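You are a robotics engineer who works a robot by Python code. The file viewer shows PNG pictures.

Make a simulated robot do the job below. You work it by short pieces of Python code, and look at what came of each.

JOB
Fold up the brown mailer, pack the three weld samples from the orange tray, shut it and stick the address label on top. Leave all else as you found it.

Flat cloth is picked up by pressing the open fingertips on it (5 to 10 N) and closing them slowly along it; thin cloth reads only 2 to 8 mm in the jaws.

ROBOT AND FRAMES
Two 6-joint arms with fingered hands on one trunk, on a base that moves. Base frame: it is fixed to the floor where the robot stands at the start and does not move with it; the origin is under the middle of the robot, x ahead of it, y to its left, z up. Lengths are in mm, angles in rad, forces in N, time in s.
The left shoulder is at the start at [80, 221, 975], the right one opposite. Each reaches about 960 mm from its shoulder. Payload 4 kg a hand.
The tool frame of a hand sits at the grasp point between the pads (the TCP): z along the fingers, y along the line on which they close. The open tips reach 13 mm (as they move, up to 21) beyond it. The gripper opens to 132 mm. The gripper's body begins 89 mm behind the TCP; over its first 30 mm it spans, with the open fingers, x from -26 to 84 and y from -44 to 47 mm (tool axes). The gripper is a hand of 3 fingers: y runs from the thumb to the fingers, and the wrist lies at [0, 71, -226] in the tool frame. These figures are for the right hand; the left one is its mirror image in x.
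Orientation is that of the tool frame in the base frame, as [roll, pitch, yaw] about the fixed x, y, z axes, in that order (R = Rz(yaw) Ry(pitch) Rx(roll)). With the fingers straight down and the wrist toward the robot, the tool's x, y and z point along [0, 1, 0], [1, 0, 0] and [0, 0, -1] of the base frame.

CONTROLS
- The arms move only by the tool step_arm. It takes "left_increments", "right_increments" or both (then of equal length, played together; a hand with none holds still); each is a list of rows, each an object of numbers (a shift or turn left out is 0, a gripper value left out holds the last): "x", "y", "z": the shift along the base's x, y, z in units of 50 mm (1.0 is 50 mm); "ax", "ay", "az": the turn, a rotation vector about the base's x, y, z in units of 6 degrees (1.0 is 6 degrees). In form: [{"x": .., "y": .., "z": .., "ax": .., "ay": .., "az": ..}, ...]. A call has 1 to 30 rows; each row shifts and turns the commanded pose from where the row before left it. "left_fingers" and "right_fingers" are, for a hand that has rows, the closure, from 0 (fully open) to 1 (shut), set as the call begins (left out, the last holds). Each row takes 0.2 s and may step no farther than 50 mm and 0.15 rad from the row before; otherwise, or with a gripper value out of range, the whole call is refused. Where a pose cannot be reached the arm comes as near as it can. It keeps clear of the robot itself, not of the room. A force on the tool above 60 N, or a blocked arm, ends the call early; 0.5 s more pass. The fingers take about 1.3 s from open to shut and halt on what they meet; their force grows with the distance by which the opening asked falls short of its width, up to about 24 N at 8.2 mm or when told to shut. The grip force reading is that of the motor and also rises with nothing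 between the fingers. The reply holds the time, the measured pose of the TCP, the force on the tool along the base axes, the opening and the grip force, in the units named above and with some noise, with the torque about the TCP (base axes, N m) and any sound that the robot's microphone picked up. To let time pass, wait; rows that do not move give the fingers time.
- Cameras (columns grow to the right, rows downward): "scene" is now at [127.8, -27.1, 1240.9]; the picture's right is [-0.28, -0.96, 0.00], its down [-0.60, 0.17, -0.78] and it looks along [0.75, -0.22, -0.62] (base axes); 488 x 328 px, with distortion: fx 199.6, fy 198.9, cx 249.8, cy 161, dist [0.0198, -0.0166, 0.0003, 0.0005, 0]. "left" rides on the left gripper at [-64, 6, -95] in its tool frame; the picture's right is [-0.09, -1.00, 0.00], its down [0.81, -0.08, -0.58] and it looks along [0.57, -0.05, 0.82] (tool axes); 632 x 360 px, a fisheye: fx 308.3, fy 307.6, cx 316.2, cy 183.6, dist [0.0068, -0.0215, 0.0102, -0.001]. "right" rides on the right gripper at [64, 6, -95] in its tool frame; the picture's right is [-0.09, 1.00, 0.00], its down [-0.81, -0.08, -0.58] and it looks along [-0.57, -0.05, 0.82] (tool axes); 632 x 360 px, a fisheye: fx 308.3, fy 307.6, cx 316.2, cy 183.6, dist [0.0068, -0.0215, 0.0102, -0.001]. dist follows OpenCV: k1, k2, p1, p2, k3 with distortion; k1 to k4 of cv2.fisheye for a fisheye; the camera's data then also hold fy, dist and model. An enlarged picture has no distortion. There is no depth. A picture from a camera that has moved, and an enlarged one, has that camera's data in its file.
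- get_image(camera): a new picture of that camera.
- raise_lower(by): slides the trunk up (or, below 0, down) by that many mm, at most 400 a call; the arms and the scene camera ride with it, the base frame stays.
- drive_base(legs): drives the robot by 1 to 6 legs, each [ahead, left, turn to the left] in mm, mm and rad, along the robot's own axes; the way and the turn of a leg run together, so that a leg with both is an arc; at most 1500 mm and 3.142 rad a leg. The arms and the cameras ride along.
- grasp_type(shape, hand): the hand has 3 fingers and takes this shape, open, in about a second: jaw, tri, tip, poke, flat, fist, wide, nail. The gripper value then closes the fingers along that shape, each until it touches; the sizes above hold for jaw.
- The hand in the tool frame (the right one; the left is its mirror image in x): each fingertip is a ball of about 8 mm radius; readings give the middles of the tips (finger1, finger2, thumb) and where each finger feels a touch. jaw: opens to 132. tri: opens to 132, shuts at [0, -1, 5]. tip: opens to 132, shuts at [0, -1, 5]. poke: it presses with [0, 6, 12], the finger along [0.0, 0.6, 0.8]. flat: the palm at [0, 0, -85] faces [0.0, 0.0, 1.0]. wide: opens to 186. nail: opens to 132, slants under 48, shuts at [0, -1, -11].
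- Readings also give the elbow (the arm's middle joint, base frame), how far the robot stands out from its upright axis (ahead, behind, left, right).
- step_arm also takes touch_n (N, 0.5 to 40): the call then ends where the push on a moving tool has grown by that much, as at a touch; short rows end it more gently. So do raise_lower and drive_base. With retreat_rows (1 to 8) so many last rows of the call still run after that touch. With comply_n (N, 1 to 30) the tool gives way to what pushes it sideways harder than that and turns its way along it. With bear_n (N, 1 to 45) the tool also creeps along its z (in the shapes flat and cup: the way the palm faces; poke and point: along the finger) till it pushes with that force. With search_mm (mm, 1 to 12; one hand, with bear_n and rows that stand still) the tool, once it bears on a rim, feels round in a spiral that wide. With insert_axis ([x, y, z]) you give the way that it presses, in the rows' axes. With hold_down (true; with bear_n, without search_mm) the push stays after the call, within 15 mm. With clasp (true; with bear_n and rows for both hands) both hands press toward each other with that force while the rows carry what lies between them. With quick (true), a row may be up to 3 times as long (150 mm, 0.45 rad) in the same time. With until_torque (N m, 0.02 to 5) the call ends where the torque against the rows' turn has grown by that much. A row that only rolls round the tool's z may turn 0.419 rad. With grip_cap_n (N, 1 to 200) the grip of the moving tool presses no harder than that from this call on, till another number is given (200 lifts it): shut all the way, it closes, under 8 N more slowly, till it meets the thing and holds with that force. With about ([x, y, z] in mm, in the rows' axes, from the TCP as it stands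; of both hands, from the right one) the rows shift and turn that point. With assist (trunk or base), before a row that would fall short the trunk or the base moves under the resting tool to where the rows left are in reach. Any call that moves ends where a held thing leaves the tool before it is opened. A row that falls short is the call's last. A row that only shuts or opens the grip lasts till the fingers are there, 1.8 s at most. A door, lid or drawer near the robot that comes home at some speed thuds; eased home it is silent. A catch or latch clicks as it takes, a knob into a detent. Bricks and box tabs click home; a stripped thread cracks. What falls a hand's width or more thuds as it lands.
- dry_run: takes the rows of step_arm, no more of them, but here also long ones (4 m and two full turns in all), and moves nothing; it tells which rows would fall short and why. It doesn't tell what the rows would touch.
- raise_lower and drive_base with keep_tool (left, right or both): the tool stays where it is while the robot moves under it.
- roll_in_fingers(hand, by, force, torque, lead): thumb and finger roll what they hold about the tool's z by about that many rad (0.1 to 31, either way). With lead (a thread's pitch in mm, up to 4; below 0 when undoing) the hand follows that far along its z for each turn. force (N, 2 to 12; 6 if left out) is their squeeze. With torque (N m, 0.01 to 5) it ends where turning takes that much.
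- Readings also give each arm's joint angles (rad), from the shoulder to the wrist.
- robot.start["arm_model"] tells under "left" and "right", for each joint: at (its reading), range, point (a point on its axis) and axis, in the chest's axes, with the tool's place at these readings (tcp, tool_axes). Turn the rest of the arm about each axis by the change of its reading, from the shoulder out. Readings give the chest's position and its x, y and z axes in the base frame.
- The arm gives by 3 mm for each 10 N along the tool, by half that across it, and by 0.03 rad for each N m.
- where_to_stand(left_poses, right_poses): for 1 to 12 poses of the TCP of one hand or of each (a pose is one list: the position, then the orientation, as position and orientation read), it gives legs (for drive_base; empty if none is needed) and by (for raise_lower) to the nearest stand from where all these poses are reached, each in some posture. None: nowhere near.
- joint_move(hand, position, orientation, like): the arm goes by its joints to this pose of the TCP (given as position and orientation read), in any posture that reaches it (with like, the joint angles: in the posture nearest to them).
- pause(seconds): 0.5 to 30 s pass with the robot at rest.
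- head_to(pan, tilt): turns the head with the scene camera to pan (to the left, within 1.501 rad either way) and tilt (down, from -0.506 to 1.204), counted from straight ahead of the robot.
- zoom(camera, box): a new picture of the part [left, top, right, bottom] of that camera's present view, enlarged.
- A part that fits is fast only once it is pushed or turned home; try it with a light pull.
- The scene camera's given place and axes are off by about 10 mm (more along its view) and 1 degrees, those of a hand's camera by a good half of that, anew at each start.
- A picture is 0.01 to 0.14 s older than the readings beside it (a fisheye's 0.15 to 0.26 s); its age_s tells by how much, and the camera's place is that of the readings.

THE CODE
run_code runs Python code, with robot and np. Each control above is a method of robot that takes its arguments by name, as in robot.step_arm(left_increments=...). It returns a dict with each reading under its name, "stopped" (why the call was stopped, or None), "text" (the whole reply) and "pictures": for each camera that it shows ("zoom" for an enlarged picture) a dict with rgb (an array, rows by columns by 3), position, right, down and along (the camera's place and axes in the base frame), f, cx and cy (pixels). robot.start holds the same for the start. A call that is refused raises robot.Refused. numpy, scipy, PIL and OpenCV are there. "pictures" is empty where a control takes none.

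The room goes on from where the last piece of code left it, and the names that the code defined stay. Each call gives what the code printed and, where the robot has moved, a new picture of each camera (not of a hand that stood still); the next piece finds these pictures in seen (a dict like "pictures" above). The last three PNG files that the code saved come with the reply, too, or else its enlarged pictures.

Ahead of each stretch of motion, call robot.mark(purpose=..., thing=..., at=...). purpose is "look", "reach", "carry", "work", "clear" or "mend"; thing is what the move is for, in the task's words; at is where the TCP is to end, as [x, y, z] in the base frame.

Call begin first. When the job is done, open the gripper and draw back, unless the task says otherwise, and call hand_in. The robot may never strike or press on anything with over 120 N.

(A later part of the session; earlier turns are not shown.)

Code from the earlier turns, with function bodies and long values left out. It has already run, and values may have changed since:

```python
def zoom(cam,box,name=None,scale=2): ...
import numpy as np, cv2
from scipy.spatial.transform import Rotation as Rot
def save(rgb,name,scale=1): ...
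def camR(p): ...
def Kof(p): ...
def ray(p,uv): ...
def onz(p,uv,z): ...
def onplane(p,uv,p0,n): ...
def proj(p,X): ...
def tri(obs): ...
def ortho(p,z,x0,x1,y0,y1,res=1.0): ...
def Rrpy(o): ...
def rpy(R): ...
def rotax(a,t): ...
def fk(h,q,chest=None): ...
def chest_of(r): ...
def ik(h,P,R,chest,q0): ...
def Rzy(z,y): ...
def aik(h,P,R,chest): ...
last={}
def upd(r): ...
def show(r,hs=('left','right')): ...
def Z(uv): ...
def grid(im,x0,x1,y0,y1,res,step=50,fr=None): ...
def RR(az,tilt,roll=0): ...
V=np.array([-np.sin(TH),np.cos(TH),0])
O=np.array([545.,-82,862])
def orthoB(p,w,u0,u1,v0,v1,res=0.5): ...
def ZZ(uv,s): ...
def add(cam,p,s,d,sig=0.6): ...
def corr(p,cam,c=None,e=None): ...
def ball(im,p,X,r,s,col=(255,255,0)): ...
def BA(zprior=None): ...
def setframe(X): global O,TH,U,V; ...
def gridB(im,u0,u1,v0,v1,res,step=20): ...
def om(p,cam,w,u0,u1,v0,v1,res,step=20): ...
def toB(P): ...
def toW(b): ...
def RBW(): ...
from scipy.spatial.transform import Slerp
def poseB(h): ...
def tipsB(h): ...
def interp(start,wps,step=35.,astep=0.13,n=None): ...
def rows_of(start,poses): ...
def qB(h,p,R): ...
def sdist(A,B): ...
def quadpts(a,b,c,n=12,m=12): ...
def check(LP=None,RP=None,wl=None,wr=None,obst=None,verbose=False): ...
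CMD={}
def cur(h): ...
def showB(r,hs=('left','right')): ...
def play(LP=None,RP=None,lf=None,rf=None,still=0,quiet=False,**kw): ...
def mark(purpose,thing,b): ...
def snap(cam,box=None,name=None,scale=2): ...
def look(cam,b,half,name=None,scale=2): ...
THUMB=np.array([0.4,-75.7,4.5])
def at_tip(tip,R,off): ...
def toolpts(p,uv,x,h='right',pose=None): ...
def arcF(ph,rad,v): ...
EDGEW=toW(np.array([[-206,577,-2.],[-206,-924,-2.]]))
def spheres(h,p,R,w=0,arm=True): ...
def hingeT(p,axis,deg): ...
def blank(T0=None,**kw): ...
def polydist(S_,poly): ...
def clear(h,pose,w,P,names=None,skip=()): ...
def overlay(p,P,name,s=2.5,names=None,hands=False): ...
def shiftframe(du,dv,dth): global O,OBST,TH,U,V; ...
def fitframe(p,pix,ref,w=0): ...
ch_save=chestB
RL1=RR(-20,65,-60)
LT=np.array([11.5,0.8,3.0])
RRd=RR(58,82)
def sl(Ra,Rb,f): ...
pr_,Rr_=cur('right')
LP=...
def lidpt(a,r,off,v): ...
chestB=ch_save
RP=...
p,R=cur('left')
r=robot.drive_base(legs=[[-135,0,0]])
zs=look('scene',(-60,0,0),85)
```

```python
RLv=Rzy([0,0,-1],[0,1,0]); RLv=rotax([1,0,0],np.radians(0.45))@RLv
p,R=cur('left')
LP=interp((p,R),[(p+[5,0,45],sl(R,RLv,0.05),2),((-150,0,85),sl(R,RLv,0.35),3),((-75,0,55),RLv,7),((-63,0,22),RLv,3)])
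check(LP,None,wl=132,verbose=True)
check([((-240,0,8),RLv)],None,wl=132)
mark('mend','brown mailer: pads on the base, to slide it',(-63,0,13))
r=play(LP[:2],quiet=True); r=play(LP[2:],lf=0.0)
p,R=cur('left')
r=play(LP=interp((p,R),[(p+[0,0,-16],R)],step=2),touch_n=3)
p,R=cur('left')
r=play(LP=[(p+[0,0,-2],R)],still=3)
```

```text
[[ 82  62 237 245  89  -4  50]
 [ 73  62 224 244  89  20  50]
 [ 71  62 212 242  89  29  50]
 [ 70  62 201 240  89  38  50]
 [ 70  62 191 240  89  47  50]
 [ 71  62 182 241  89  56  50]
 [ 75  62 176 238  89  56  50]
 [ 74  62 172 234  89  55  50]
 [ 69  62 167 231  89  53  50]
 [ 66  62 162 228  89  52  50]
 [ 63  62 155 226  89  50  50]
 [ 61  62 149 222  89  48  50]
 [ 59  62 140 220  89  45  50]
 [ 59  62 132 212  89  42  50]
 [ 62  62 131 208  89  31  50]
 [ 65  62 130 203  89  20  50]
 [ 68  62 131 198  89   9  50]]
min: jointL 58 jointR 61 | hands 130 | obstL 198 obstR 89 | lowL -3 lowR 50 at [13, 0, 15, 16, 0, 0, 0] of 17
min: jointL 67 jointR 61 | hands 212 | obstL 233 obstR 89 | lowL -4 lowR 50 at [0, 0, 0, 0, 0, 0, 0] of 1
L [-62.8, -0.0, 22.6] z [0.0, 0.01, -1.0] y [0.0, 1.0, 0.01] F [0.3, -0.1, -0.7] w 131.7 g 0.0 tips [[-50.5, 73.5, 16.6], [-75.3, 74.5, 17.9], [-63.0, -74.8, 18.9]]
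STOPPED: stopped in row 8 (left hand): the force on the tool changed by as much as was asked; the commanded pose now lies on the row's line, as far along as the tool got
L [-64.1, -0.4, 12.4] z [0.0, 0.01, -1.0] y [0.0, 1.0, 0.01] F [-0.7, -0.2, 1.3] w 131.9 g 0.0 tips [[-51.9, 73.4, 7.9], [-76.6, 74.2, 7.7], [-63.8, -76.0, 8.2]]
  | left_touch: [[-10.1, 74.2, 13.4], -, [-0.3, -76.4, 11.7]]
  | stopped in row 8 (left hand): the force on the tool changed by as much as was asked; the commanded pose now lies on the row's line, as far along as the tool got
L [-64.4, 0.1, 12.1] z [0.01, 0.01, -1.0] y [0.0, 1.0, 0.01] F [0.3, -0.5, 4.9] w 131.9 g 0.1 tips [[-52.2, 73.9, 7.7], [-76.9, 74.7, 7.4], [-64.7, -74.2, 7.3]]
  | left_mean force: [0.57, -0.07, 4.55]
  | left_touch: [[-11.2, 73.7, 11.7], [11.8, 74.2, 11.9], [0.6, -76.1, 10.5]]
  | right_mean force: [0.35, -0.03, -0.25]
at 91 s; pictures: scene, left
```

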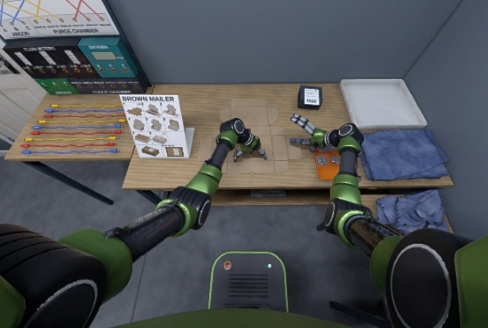

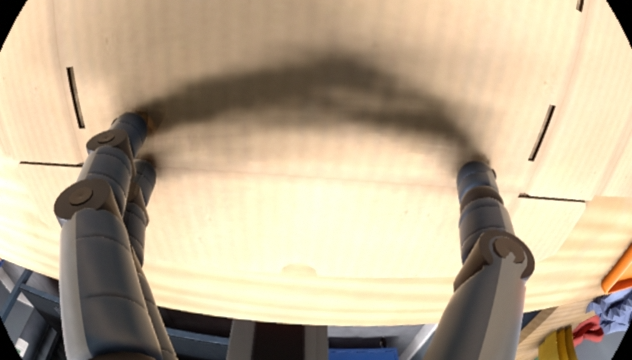

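```python
def shift_between(a,b,box):
    ga=cv2.cvtColor(a['rgb'].astype(np.uint8),cv2.COLOR_RGB2GRAY); gb=cv2.cvtColor(b['rgb'].astype(np.uint8),cv2.COLOR_RGB2GRAY)
    t=ga[box[1]:box[3],box[0]:box[2]]; m=cv2.matchTemplate(gb,t,cv2.TM_CCOEFF_NORMED); _,v,_,l=cv2.minMaxLoc(m); return l[0]-box[0],l[1]-box[1],round(v,2)
a=snap('left')
mark('carry','brown mailer: slide to the bench edge',(-200,0,11))
p,R=cur('left')
r=play(LP=interp((p,R),[(p+[-4,0,0],R),(p+[-40,0,0],R)],step=9))
b=snap('left'); s1=shift_between(a,b,(55,55,100,135)); s2=shift_between(a,b,(515,95,570,170)); print(s1,s2)
if max(abs(s1[1]),abs(s2[1]))<8:
    p,R=cur('left'); r=play(LP=interp((p,R),[((-196,0,p[2]),R)],step=12))
    b=snap('left'); print(shift_between(a,b,(55,55,100,135)),shift_between(a,b,(515,95,570,170)))
zs=look('scene',(-60,0,0),85); overlay(zs,blank(T0=np.r_[np.c_[np.eye(3),[-132,0,0]],[[0,0,0,1]]]),'o1.png')
```

```text
L [-103.6, 1.4, 12.0] z [0.0, 0.0, -1.0] y [-0.0, 1.0, 0.0] F [2.1, 0.6, 3.5] w 130.7 g 0.0 tips [[-91.6, 75.2, 7.4], [-116.3, 75.9, 7.2], [-103.8, -72.9, 7.4]]
  | left_touch: [[-10.7, 74.2, 11.7], [11.9, 73.8, 12.4], [-0.9, -75.1, 10.9]]
(-8, -54, 0.63) (20, -56, 0.8)
at 93 s; pictures: scene, left, o1.png
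```

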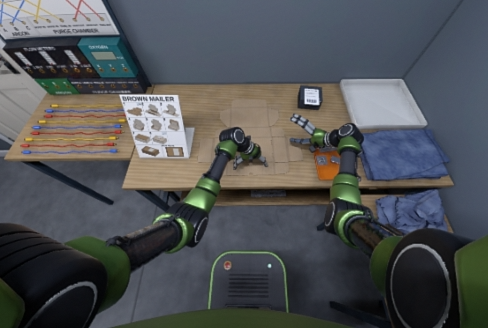

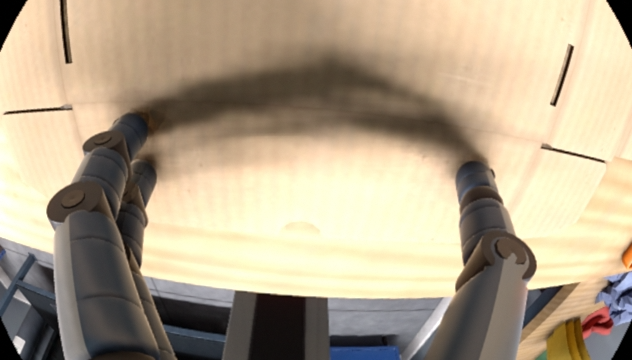

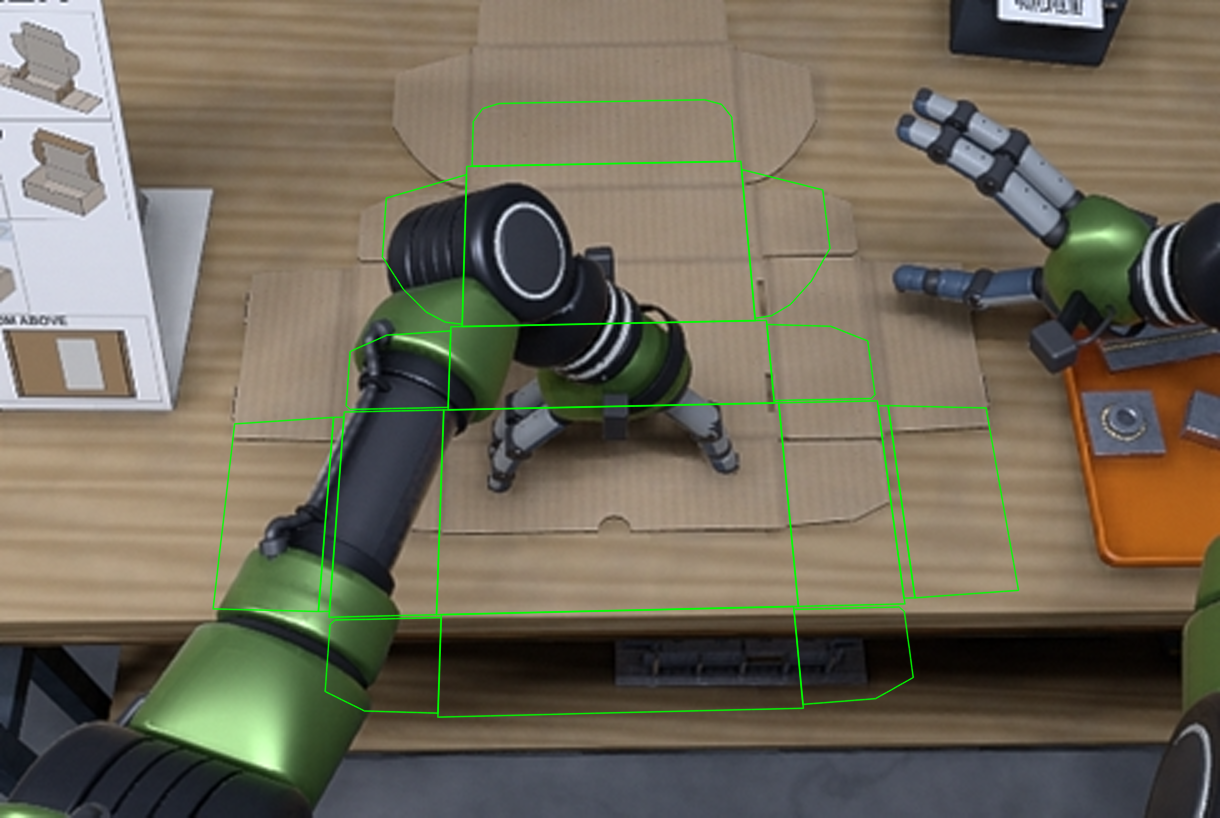

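```python
r=robot.pause(seconds=1.0); showB(r,('left',))
zl=snap('left')
print(toB(onz(zl,[(554,104),(569,45),(67,63),(72,108),(541,146)],O[2])).round(1))
print(toB(onz(a,[(532,160),(551,106),(80,128),(520,195)],O[2])).round(1))
```

```text
L [-104.1, 1.0, 12.5] z [0.0, 0.0, -1.0] y [-0.0, 1.0, 0.0] F [0.8, 1.2, 5.1] w 132.1 g 0.1 tips [[-92.0, 74.8, 7.9], [-116.7, 75.5, 7.7], [-104.6, -74.2, 8.0]]
  | left_mean force: [1.7, 0.52, 4.41]
  | left_touch: [[-10.9, 74.1, 12.5], [11.6, 74.1, 12.1], [-0.7, -75.0, 11.9]]
  | right_mean force: [0.2, 0.09, -0.19]
[[ -63.2 -111.7    0. ]
 [ -33.5 -109.6    0. ]
 [ -62.7  112.1    0. ]
 [ -85.1  114.5    0. ]
 [ -86.1 -114.     0. ]]
[[ -53.6 -111.4    0. ]
 [ -23.6 -109.6    0. ]
 [ -54.7  114.     0. ]
 [ -75.7 -114.8    0. ]]
at 94 s; pictures: scene
```

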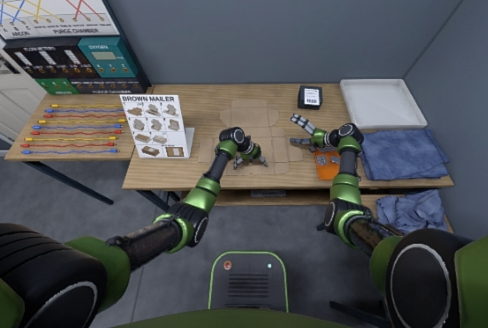

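```python
mark('mend','brown mailer: pads on the base, to slide it',(-20,0,12))
LP=interp(cur('left'),[((-102,0,22),RLv),((-60,0,26),RLv),((-22,0,22),RLv),((-20,0,15),RLv),((-20,0,11),RLv,2)],step=25)
check(LP,None,wl=132)
r=play(LP,quiet=True)
r=robot.step_arm(left_increments=[{}]*5,bear_n=14); CMD.pop('left',None); showB(r,('left',))
a=snap('left')
mark('carry','brown mailer: slide to the bench edge',(-186,0,11))
p,R=cur('left')
r=play(LP=interp((p,R),[(p+[-3,0,0],R),(p+[-30,0,0],R)],step=7),bear_n=14)
b=snap('left'); save(np.vstack([a['rgb'],b['rgb']]),'o1.png',1.5)
```

```text
min: jointL 64 jointR 60 | hands 116 | obstL 179 obstR 90 | lowL -1 lowR 51 at [0, 0, 4, 7, 0, 7, 0] of 8
L [-20.2, -0.4, 10.9] z [-0.0, 0.0, -1.0] y [-0.0, 1.0, 0.0] F [-2.2, 1.3, 13.4] w 131.3 g 0.1 tips [[-7.6, 74.5, 6.7], [-32.3, 74.6, 6.4], [-20.4, -74.6, 6.7]]
  | left_mean force: [-2.13, 1.43, 11.6]
  | left_touch: [[-12.0, 75.5, 11.6], [11.3, 74.7, 10.9], [-0.4, -75.4, 10.8]]
  | right_mean force: [0.02, 0.13, 0.2]
L [-46.5, -0.9, 10.7] z [0.01, 0.01, -1.0] y [0.0, 1.0, 0.01] F [6.4, 0.4, 14.1] w 131.9 g 0.1 tips [[-33.7, 73.9, 6.8], [-58.4, 74.1, 6.2], [-46.1, -77.3, 6.1]]
  | left_touch: [[-10.4, 74.7, 11.5], [12.3, 75.1, 10.7], [0.1, -76.0, 10.2]]
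at 99 s; pictures: scene, left, o1.png
```

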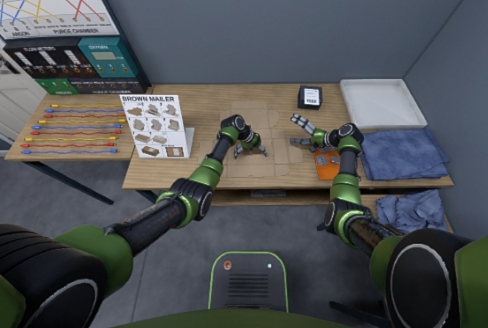

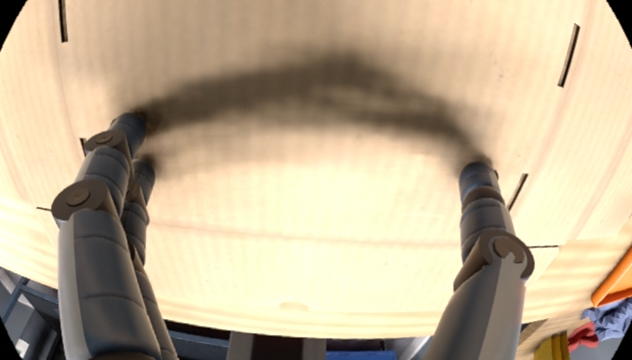

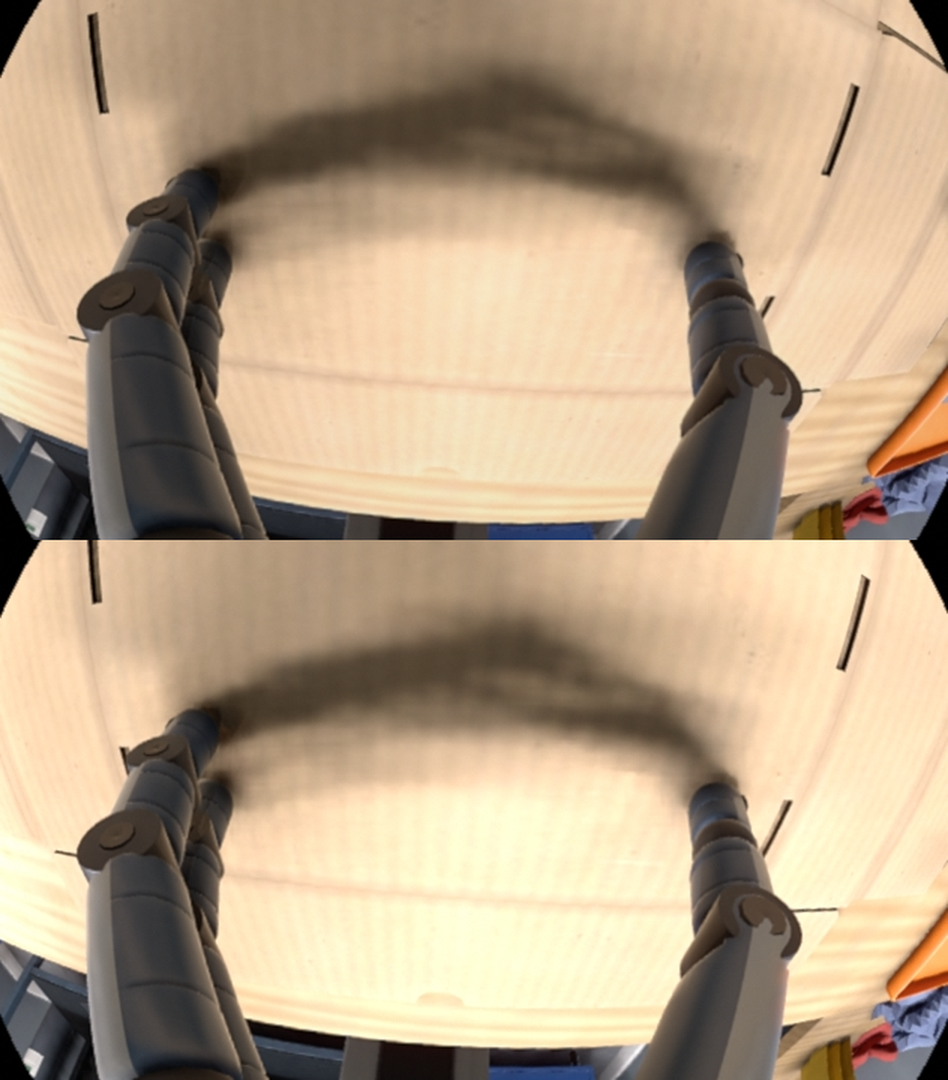

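```python
du,dv,dth=fitframe(b,[(569,56),(63,20),(526,174)],[(39,-109.5),(39,109.5),(-23.5,-109.5)]); print(du,dv,dth)
THL=np.array([-0.5,-74.9,4.0])
RN=RR(0,58); RNr=RR(8,58)
p,R=cur('left'); pr_,Rr_=cur('right')
ue=du+69.5+13
LP=interp((p,R),[(p+[0,0,25],R,2),((-10,90,110),sl(R,RN,0.4),5),(at_tip((ue-5,205,65),RN,THL),RN,8),(at_tip((ue,212,18),RN,THL),RN,4)])
RP=interp((pr_,Rr_),[(pr_,Rr_,5),(at_tip((ue-3,-212,55),RNr,THUMB),RNr,10),(at_tip((ue,-212,18),RNr,THUMB),RNr,4)])
check(LP,RP,wl=132,wr=132,verbose=True)
check([(at_tip((-100,212,6),RN,THL),RN)],[(at_tip((-100,-212,6),RNr,THUMB),RNr)],wl=132,wr=132)
```

```text
resid [[0.8, -0.9], [0.1, 1.4], [-0.9, -0.5]]
-20.956928810649483 -2.40913866168939 0.8901723729269398
[[ 70  61 123 193  90  11  50]
 [ 67  61 120 196  90  23  50]
 [ 59  61 133 196  90  32  50]
 [ 52  61 147 185  90  39  50]
 [ 46  61 158 171  90  47  50]
 [ 40  63 168 157  91  55  49]
 [ 34  65 175 144  93  62  49]
 [ 30  67 185 132  95  70  48]
 [ 29  67 195 123  98  67  48]
 [ 29  68 206 116 100  65  48]
 [ 31  68 214 110 102  63  47]
 [ 33  67 210 106 103  61  47]
 [ 36  65 209 100 104  59  47]
 [ 40  63 211  94 105  58  48]
 [ 45  61 215  87 107  57  48]
 [ 50  64 231  78 104  57  39]
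 [ 57  67 249  67 101  57  29]
 [ 60  70 250  66  98  45  20]
 [ 64  73 252  64  95  33  11]
 [ 67  73 253  62  95  22  11]
 [ 71  73 254  58  95  10  11]]
min: jointL 29 jointR 60 | hands 119 | obstL 58 obstR 90 | lowL 9 lowR 10 at [8, 0, 1, 20, 0, 20, 18] of 21
min: jointL 62 jointR 61 | hands 254 | obstL 73 obstR 88 | lowL -2 lowR -1 at [0, 0, 0, 0, 0, 0, 0] of 1
at 99 s; pictures: none, as the robot has not moved
```

```python
mark('reach','brown mailer: rear edges of the side panels',LP[-1][0])
LP+=interp(LP[-1],[(at_tip((ue,212,5.5),RN,THL),RN)],step=3); RP+=interp(RP[-1],[(at_tip((ue+1,-212,5.5),RNr,THUMB),RNr)],step=3)
r=play(LP,RP,still=3)
look('left',(52,212,0),70,'z1.png',1); look('right',(52,-212,0),70,'z2.png',1)
```

```text
L [94.8, 215.1, 72.6] z [0.84, 0.01, -0.54] y [0.54, 0.01, 0.84] F [-3.2, 0.2, 19.3] w 131.2 g 0.0 tips [[140.6, 203.4, 131.9], [138.6, 228.2, 131.8], [60.6, 214.9, 9.3]]
R [97.8, -207.2, 73.4] z [0.84, 0.12, -0.53] y [0.53, 0.07, 0.85] F [-0.2, 0.9, 2.0] w 131.1 g 0.0 tips [[139.6, -189.4, 133.2], [143.1, -213.0, 133.5], [60.9, -212.5, 7.5]]
  | left_mean force: [-4.71, -0.07, 17.48]
  | left_touch: [-, -, [0.3, -82.6, 11.1]]
  | right_mean force: [-0.21, 0.3, 1.46]
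  | right_touch: [-, -, [-0.6, -83.9, 9.7]]
at 105 s; pictures: scene, right, left, z1.png, z2.png
```

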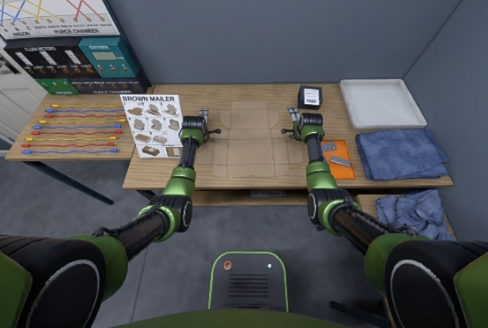

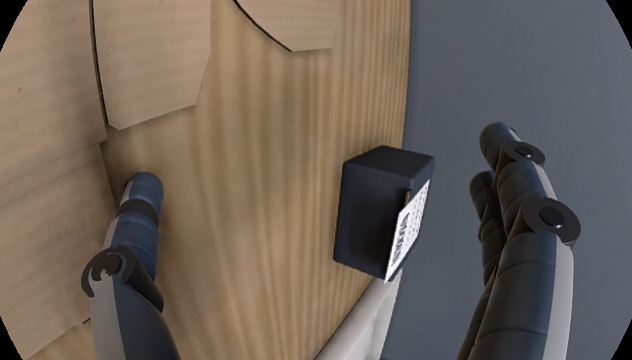

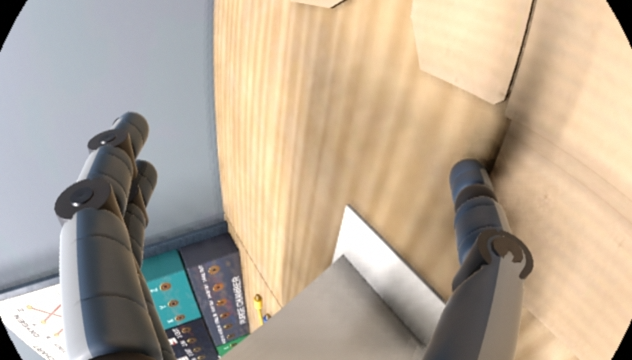

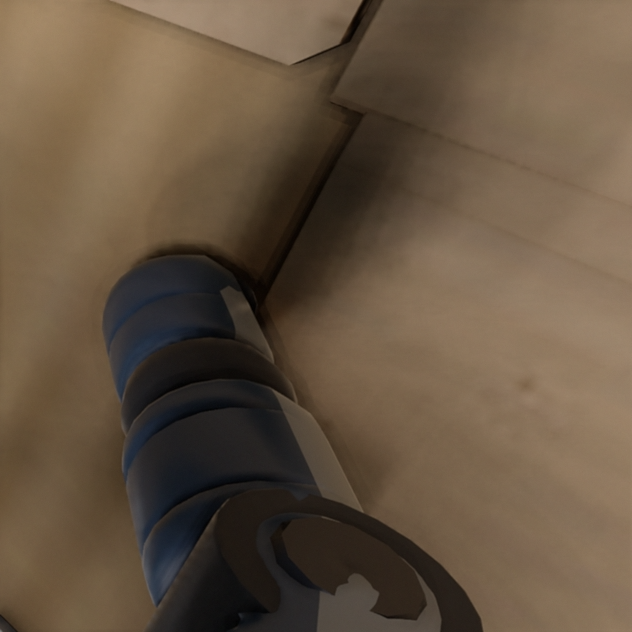

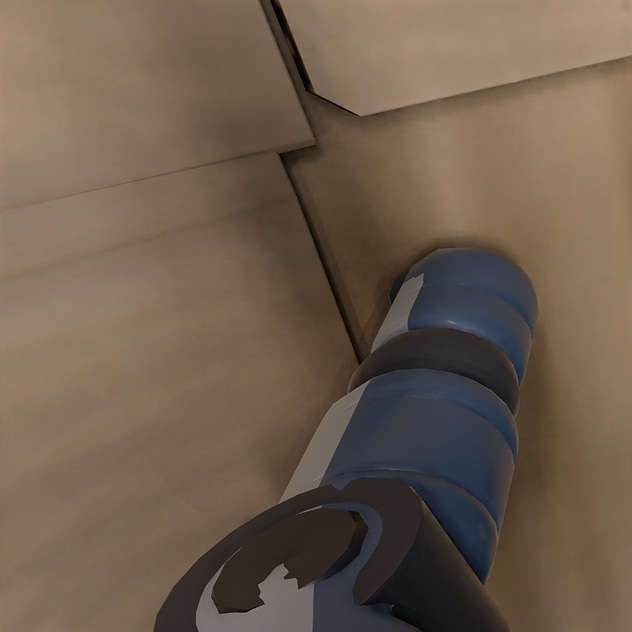

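```python
def edge_u(v):
    e=toB(EDGEW); return e[0,0]+(e[1,0]-e[0,0])*(v-e[0,1])/(e[1,1]-e[0,1])
def resync(h):
    if np.linalg.norm(last[h+'_contact_force'])<1.8 and h in CMD and np.linalg.norm(CMD[h][0]-poseB(h)[0])>1.8:
        print('resync',h,(poseB(h)[0]-CMD[h][0]).round(1)); CMD[h]=(poseB(h)[0],CMD[h][1])
print(edge_u(212),edge_u(-212))
pl_,Rl_=cur('left'); pr_,Rr_=cur('right')
dl=edge_u(212)+106-60.6; dr=edge_u(-212)+106-60.9
mark('carry','brown mailer: pull to the bench edge',pl_+[dl,0,3])
r=play([(pl_+[-0.5,0,3.5],Rl_)],[(pr_+[0,0,-0.6],Rr_)],still=2)
pl_,Rl_=cur('left'); pr_,Rr_=cur('right')
fs=[0.02,0.045,0.07,0.1,0.14,0.19,0.25]
r=play([(pl_+[dl*f,0,0],Rl_) for f in fs],[(pr_+[dr*f,0,0],Rr_) for f in fs])
zs=look('scene',(-60,0,0),85); overlay(zs,blank(T0=np.r_[np.c_[np.eye(3),[-52,0,0]],[[0,0,0,1]]]),'o1.png')
```

```text
-205.6954248639932 -212.3561491212271
L [95.4, 215.8, 73.7] z [0.85, 0.01, -0.53] y [0.53, 0.01, 0.85] F [0.3, -0.2, 14.0] w 131.5 g 0.2 tips [[140.3, 204.1, 133.6], [138.3, 228.9, 133.5], [59.1, 215.2, 7.5]]
R [97.6, -208.6, 72.4] z [0.84, 0.12, -0.53] y [0.53, 0.07, 0.85] F [-0.2, 0.0, 1.6] w 130.1 g 0.0 tips [[139.7, -190.8, 132.0], [143.1, -214.4, 132.3], [60.4, -213.8, 6.6]]
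  | left_mean force: [0.78, 0.87, 13.18]
  | left_touch: [-, -, [0.6, -84.5, 10.0]]
  | right_mean force: [-0.94, 0.08, 3.49]
  | right_touch: [-, -, [-1.0, -84.5, 9.5]]
L [55.7, 214.5, 73.2] z [0.86, 0.01, -0.52] y [0.52, 0.01, 0.86] F [4.2, -0.5, 12.8] w 131.2 g 0.0 tips [[99.8, 202.9, 133.7], [97.9, 227.7, 133.5], [20.2, 213.9, 6.6]]
R [57.6, -207.7, 73.1] z [0.84, 0.12, -0.53] y [0.52, 0.07, 0.85] F [1.3, -0.7, 4.7] w 131.3 g 0.0 tips [[99.3, -190.0, 133.0], [102.7, -213.5, 133.3], [20.8, -213.0, 7.1]]
  | left_touch: [-, -, [0.8, -83.8, 8.7]]
  | right_touch: [-, -, [-0.2, -83.9, 9.7]]
at 108 s; pictures: scene, right, left, o1.png
```

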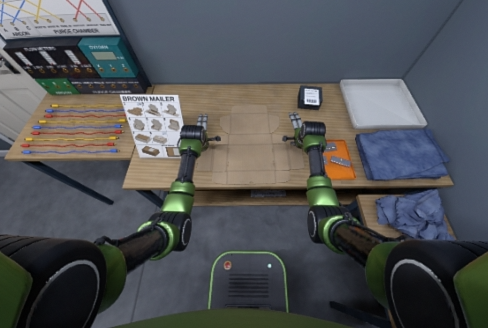

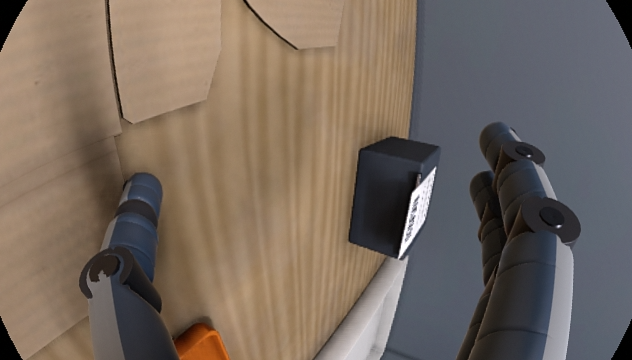

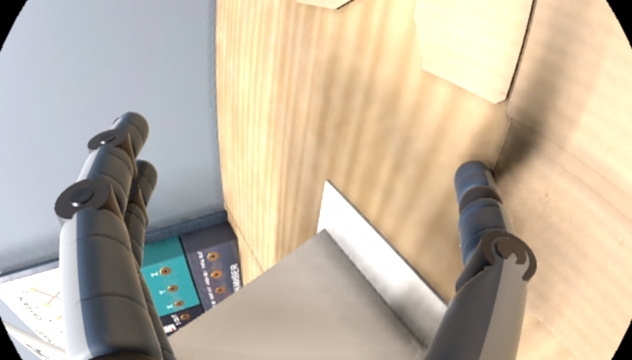

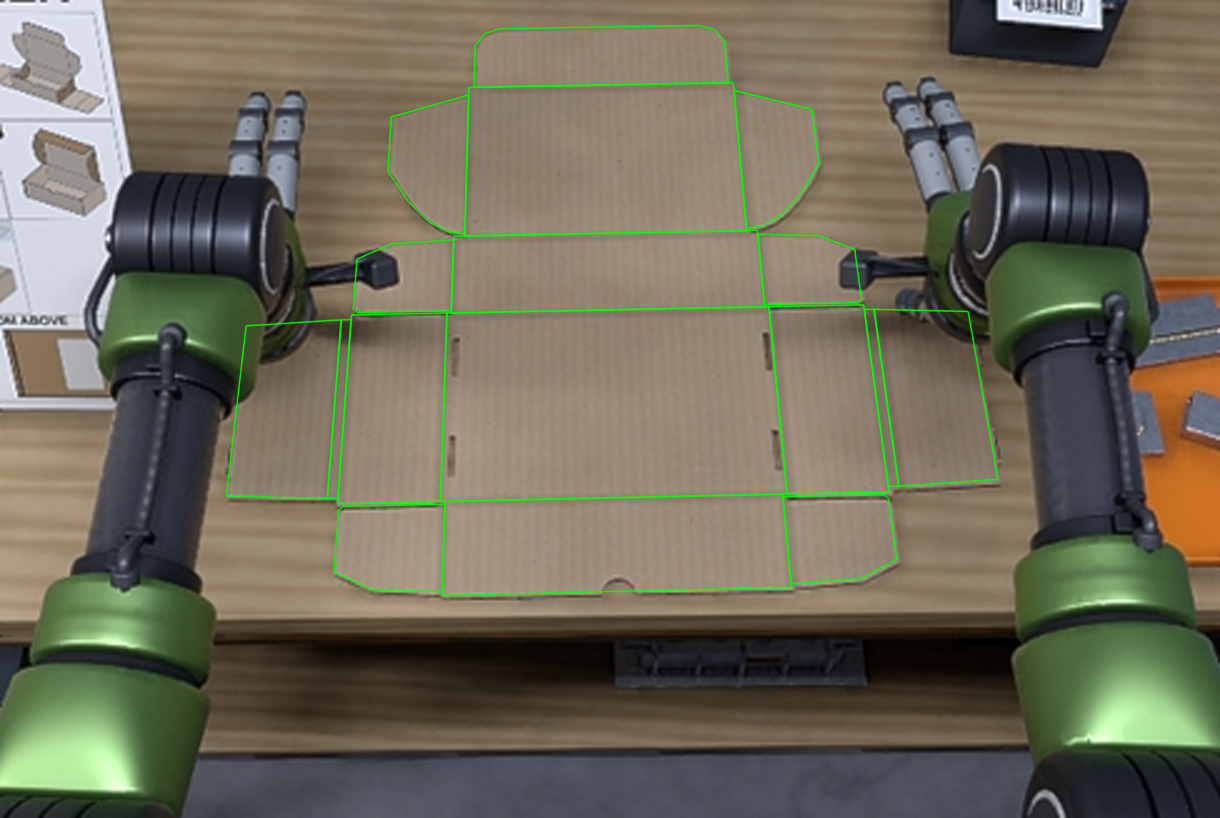

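```python
pl2,_=cur('left'); pr2,_=cur('right')
fs=np.array([0.29,0.35,0.43,0.52,0.61,0.70,0.79,0.87,0.93,0.975,1.0])
r=play([(pl_+[dl*f,0,min(3.5,1.2*(i+1))],Rl_) for i,f in enumerate(fs)],[(pr_+[dr*f,0,0],Rr_) for f in fs],still=2)
zs=look('scene',(-120,0,0),90); overlay(zs,blank(T0=np.r_[np.c_[rotax([0,0,1],np.radians(-0.9)),[-174,0,0]],[[0,0,0,1]]]),'o1.png')
```

```text
L [-66.9, 216.2, 74.1] z [0.85, 0.01, -0.52] y [0.52, 0.01, 0.85] F [1.3, -0.5, 5.0] w 130.6 g 0.0 tips [[-22.2, 204.6, 134.2], [-24.2, 229.4, 134.0], [-104.0, 215.1, 8.0]]
R [-67.5, -206.5, 73.6] z [0.84, 0.11, -0.53] y [0.52, 0.07, 0.85] F [0.6, 0.1, 4.7] w 131.3 g 0.1 tips [[-25.8, -188.7, 133.4], [-22.4, -212.3, 133.8], [-104.3, -211.8, 7.6]]
  | left_mean force: [1.34, 0.43, 4.91]
  | left_touch: [-, -, [-0.4, -85.0, 5.0]]
  | right_mean force: [1.57, 0.63, 4.01]
  | right_touch: [-, -, [0.0, -84.5, 9.8]]
at 111 s; pictures: scene, right, left, o1.png
```

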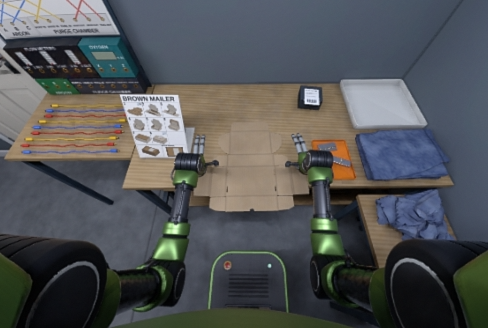

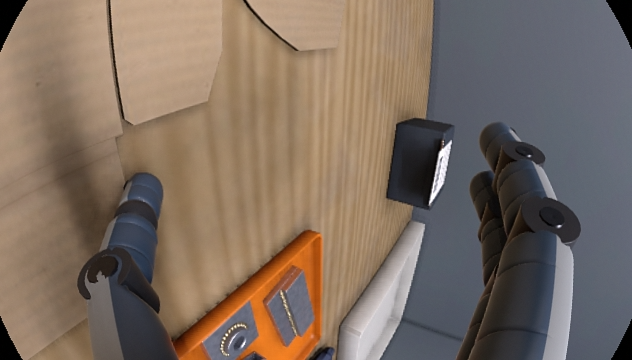

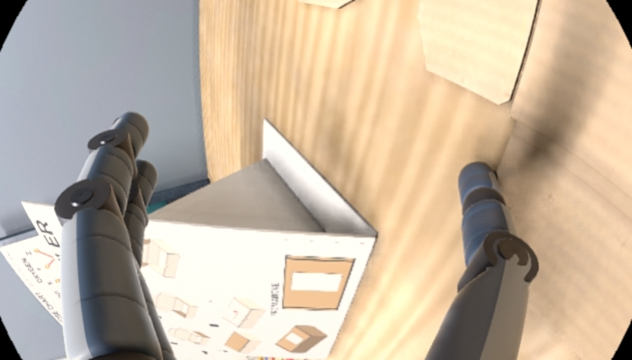

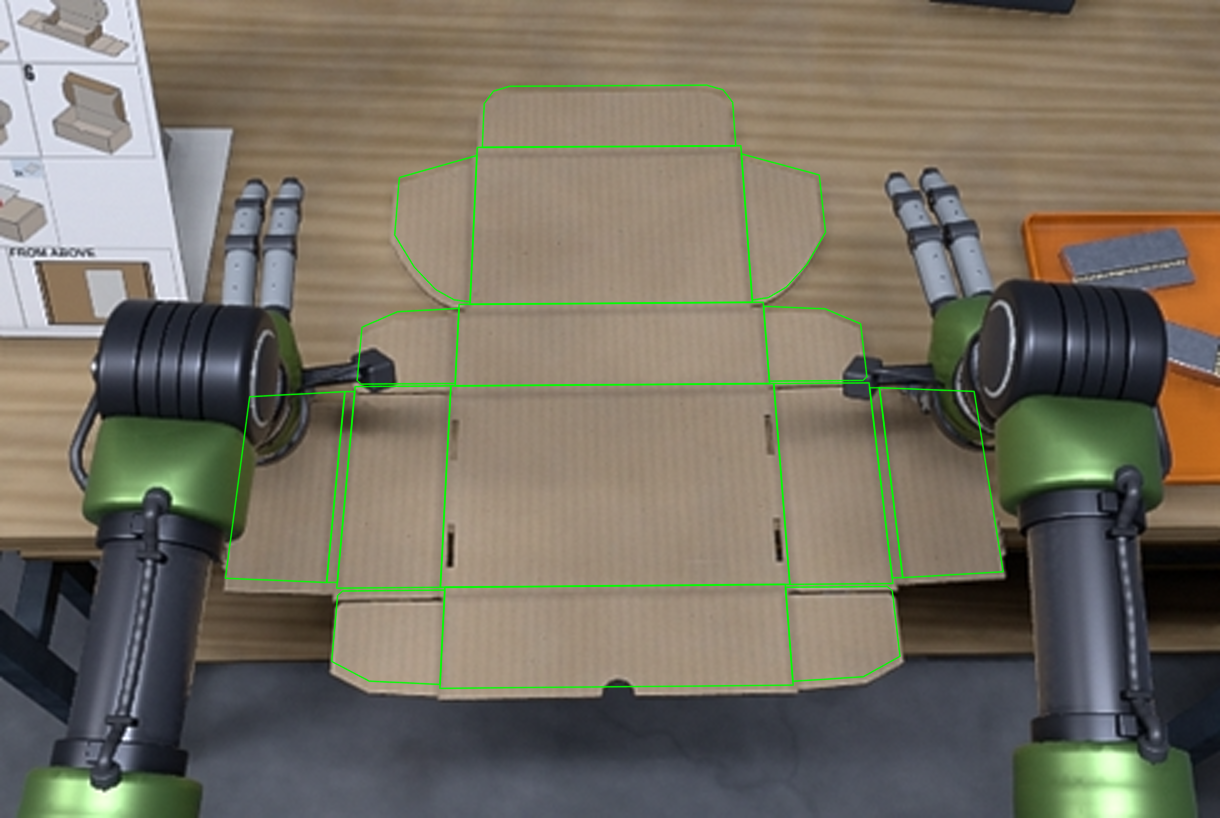

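```python
f=fitframe(zs,Z([(455,439),(451,546),(769,434),(778,540),(224,590),(1004,576),(822,175),(397,180)]),[(39,109.5),(-39,109.5),(39,-109.5),(-39,-109.5),(-67.8,257),(-67.8,-257),(259,-163.5),(259,163.5)]); print(f)
shiftframe(*f); print(edge_u(200),edge_u(-200),chestB()[0])
pl_,Rl_=cur('left'); pr_,Rr_=cur('right')
LP=interp((pl_,Rl_),[(pl_+[3,0,18],Rl_,2),(pl_+[-20,-25,35],sl(Rl_,RL1,0.1),2),((10,100,85),sl(Rl_,RL1,0.55),5),(at_tip((-58,8,40),RL1,LT),RL1,5),(at_tip((-64,0,20),RL1,LT),RL1,2)])
RP=interp((pr_,Rr_),[(pr_+[3,0,18],Rr_,2),(at_tip((120,-215,40),sl(Rr_,RRd,0.4),THUMB),sl(Rr_,RRd,0.4),5),(at_tip((180,-190,25),RRd,THUMB),RRd,7),(at_tip((185,-183,14),RRd,THUMB),RRd,2)])
res=check(LP,RP,wl=70,wr=132,verbose=True)
```

```text
resid [[-1.0, 0.7], [-2.2, 0.3], [-0.2, 0.7], [-1.0, 0.5], [-2.0, 0.5], [0.3, 0.6], [3.2, -3.4], [2.8, 0.2]]
(np.float64(-178.71401126633813), np.float64(-0.48334387183487126), np.float64(-0.5736949269704703))
-29.177088018001037 -31.455151803197843 [-479.07158273   21.48150653  621.92305551]
[[ 60  59 257  74  90  37   7]
 [ 57  57 257  76  92  46  16]
 [ 55  59 255  93  90  54  19]
 [ 52  60 253 110  89  63  22]
 [ 55  61 249 129  88  59  26]
 [ 59  62 246 148  87  55  29]
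 [ 59  62 245 167  87  51  33]
 [ 58  64 244 186  85  48  30]
 [ 58  65 245 206  82  44  28]
 [ 59  66 246 224  80  39  26]
 [ 62  67 249 243  78  34  24]
 [ 64  68 246 262  72  30  22]
 [ 68  68 231 282  66  25  20]
 [ 72  69 220 280  59  21  18]
 [ 74  71 219 277  55  11  12]
 [ 75  73 220 274  50   1   7]]
min: jointL 52 jointR 56 | hands 219 | obstL 74 obstR 50 | lowL 0 lowR 6 at [3, 1, 14, 0, 15, 15, 0] of 16
at 111 s; pictures: none, as the robot has not moved
```

```python
mark('reach','brown mailer: overhanging base front',LP[-1][0])
r=play(LP,RP,lf=0.97); resync('left'); resync('right')
mark('work','brown mailer: tip the lid end up',at_tip((-63,0,0),RL1,LT))
LP=interp(cur('left'),[(at_tip((-64,0,9),RL1,LT),RL1)],step=4); LP+=interp(LP[-1],[(at_tip((-64,0,0),RL1,LT),RL1)],step=1.5)
r=play(LP,still=3)
zs=look('scene',(60,0,0),90); snap('right',None,'z1.png',1.5)
T=hingeT((-30,0),(0,-1,0),13); overlay(zs,blank(T0=T),'o1.png')
```

```text
L [-65.4, -7.2, 26.8] z [0.85, -0.31, -0.42] y [0.5, 0.74, 0.46] F [0.6, 0.3, -0.1] w 6.6 g 6.8 tips [[-55.0, -6.9, 39.8], [-57.8, 6.2, 20.3], [-68.0, -14.0, 21.4]]
R [189.4, -177.1, 89.0] z [0.53, 0.84, -0.14] y [0.08, 0.12, 0.99] F [-0.7, -0.7, -0.1] w 130.8 g 0.1 tips [[187.8, -157.4, 161.4], [208.0, -170.0, 161.8], [185.5, -183.4, 13.6]]
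resync left [-0.4 -0.7 -3.1]
L [-65.4, -6.4, 10.9] z [0.85, -0.31, -0.42] y [0.5, 0.74, 0.46] F [0.1, -1.4, 4.3] w 4.0 g 0.0 tips [[-54.5, -7.8, 22.4], [-57.9, 7.3, 4.0], [-66.8, -15.7, 4.0]]
  | left_mean force: [-0.49, -0.9, 3.71]
  | left_touch: [-, [16.2, 9.3, 14.2], -]
  | right_mean force: [-0.04, 0.17, 0.17]
at 119 s; pictures: scene, right, left, z1.png, o1.png
```

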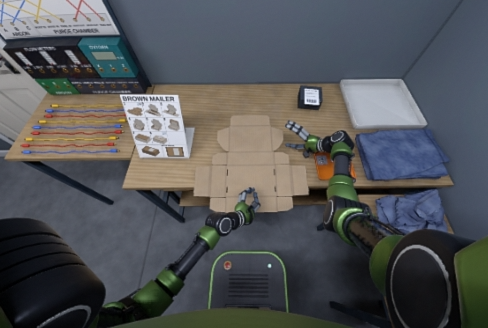

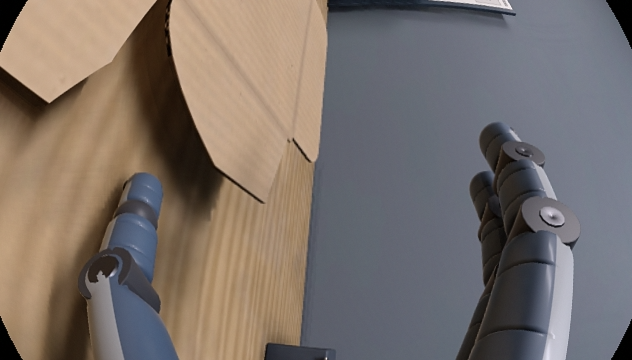

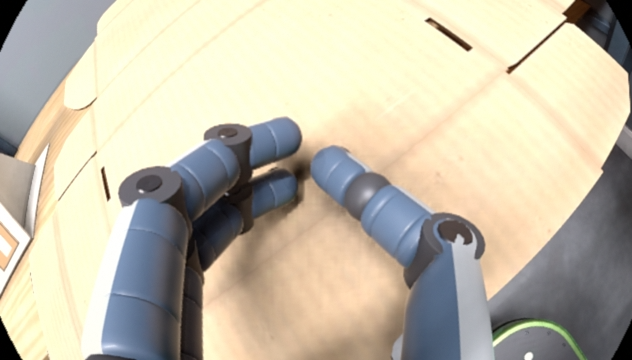

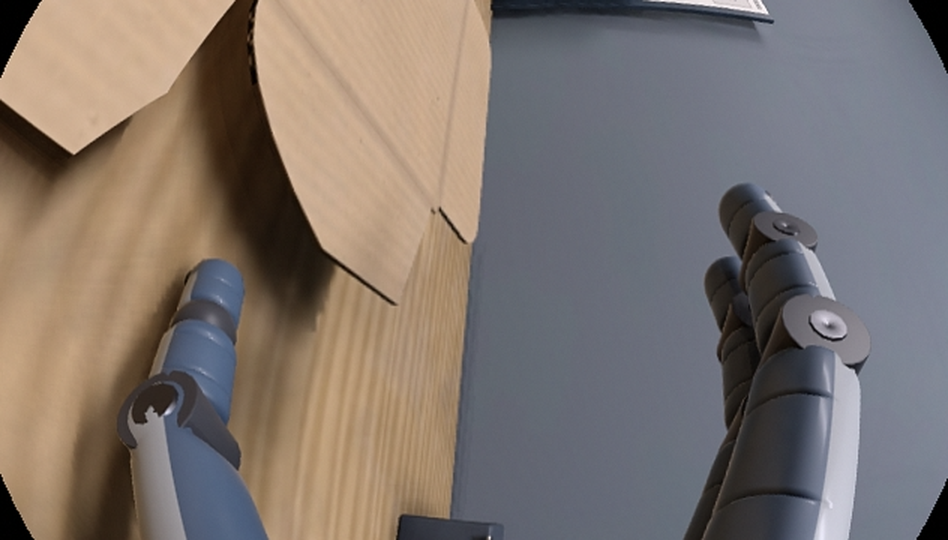

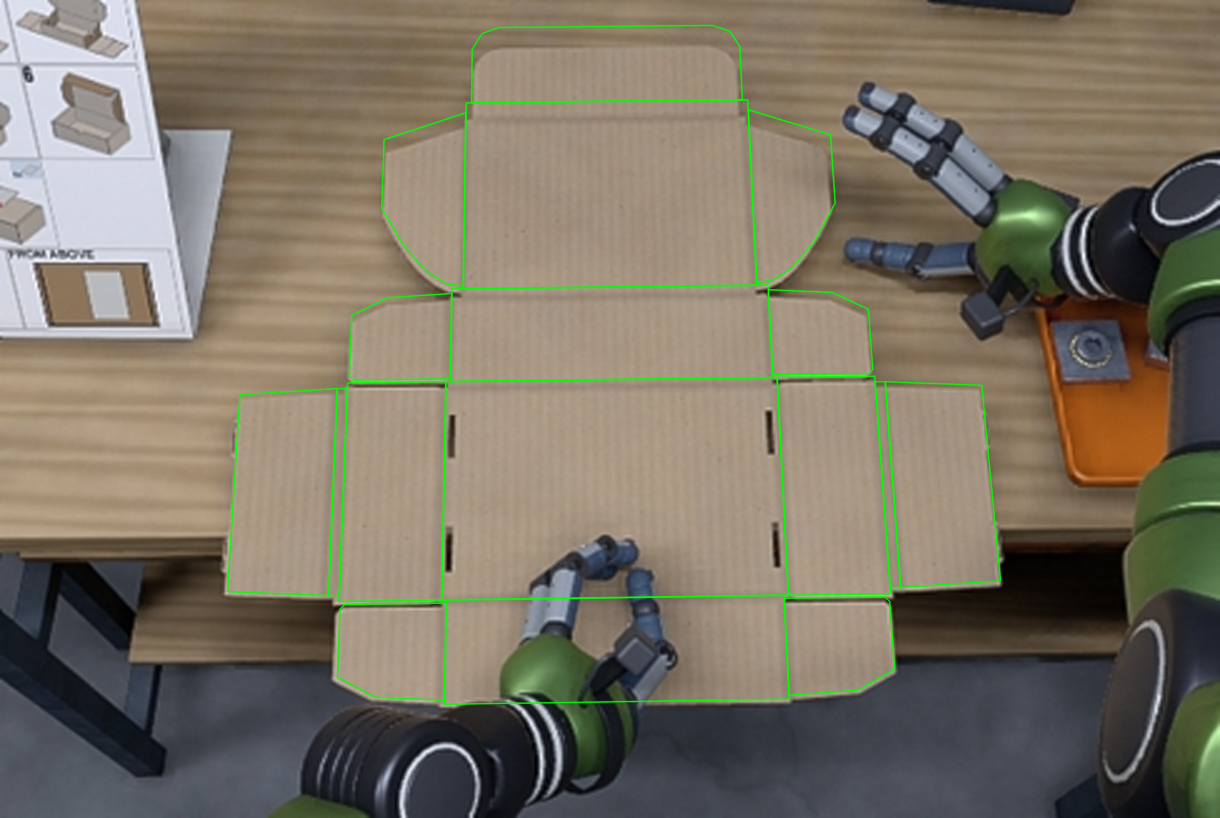

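```python
pr=snap('right')
for nm,uv,ref in (('DRf',(325,252),(205,-163.5)),('DRb',(396,303),(259,-163.5)),('ear',(73,154),(124,-182)),('tuck root',(437,207),(288,-100))):
    print(nm,toB(onplane(pr,ZZ([uv],1.5),toW([0,ref[1],0]),V)).round(1))
print(toB(tri([(pr,ZZ((396,303),1.5)),(zs,Z((829,149)))])[0]).round(1))
```

```text
DRf [[ 203.1 -163.5   37.4]]
DRb [[ 251.1 -163.5   46.4]]
ear [[ 119.1 -182.    22.4]]
tuck root [[ 281.5 -100.    49.5]]
[ 251.  -164.5   47.2]
at 119 s; pictures: none, as the robot has not moved
```

```python
R88=RR(60,88)
RP=interp(cur('right'),[(at_tip((198,-160,13),sl(RRd,R88,0.7),THUMB),sl(RRd,R88,0.7),3),(at_tip((213,-131,13),R88,THUMB),R88,4)])
check(None,RP,wr=132)
mark('reach','brown mailer: thumb under the lid flap',RP[-1][0])
r=play(RP=RP)
p,R=cur('left')
mark('work','brown mailer: hold the base down',p+[75,12,6])
LP=interp((p,R),[(p+[0,0,8],R,2),(p+[8,2,24],R,2),(p+[45,8,32],R,2),(p+[73,12,28],R,2),(p+[75,12,10],R,4)])
r=play(LP,still=2)
r=robot.step_arm(left_increments=[{}]*6,bear_n=13,hold_down=True,insert_axis=[0,0,-1]); CMD.pop('left',None); showB(r)
zs=look('scene',(60,0,0),90); overlay(zs,blank(B=10),'o1.png')
```

```text
min: jointL 76 jointR 73 | hands 221 | obstL 294 obstR 47 | lowL -4 lowR 5 at [0, 6, 6, 0, 2, 0, 5] of 7
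R [213.4, -131.8, 89.8] z [0.51, 0.86, -0.03] y [0.02, 0.03, 1.0] F [0.4, 0.7, -0.3] w 130.8 g 0.0 tips [[206.9, -118.9, 163.5], [227.4, -131.0, 163.9], [214.2, -131.1, 14.1]]
  | left_touch: [-, [16.3, 9.2, 13.7], -]
L [10.0, 5.8, 21.3] z [0.85, -0.31, -0.42] y [0.5, 0.74, 0.46] F [-0.3, 0.4, 2.4] w 3.9 g 0.0 tips [[21.0, 4.5, 32.8], [17.5, 19.5, 14.4], [8.7, -3.6, 14.4]]
  | left_mean force: [0.71, -0.12, 2.64]
  | left_touch: [-, [15.6, 8.0, 15.1], [4.9, -11.2, 15.0]]
  | right_mean force: [0.34, 0.05, -0.98]
  | right_touch: [-, -, [1.8, -55.2, -29.6]]
L [11.1, 4.4, 14.8] z [0.85, -0.32, -0.42] y [0.5, 0.74, 0.45] F [-0.1, -1.2, 9.8] w 4.2 g 0.0 tips [[22.0, 3.1, 26.3], [18.6, 18.1, 7.8], [8.8, -3.0, 10.4]]
R [211.9, -131.4, 87.1] z [0.51, 0.86, -0.03] y [0.02, 0.03, 1.0] F [-0.4, 0.1, -2.2] w 131.1 g 0.1 tips [[205.4, -118.6, 160.8], [226.0, -130.6, 161.2], [212.7, -130.0, 12.1]]
  | left_mean force: [-0.14, -1.46, 7.01]
  | left_still pressing with: 13
  | left_touch: [-, [16.1, 9.6, 14.2], [5.6, -16.1, 8.0]]
  | right_mean force: [-0.08, -0.09, -1.73]
  | right_touch: [-, -, [2.5, -55.2, -27.3]]
at 125 s; pictures: scene, right, left, o1.png
```

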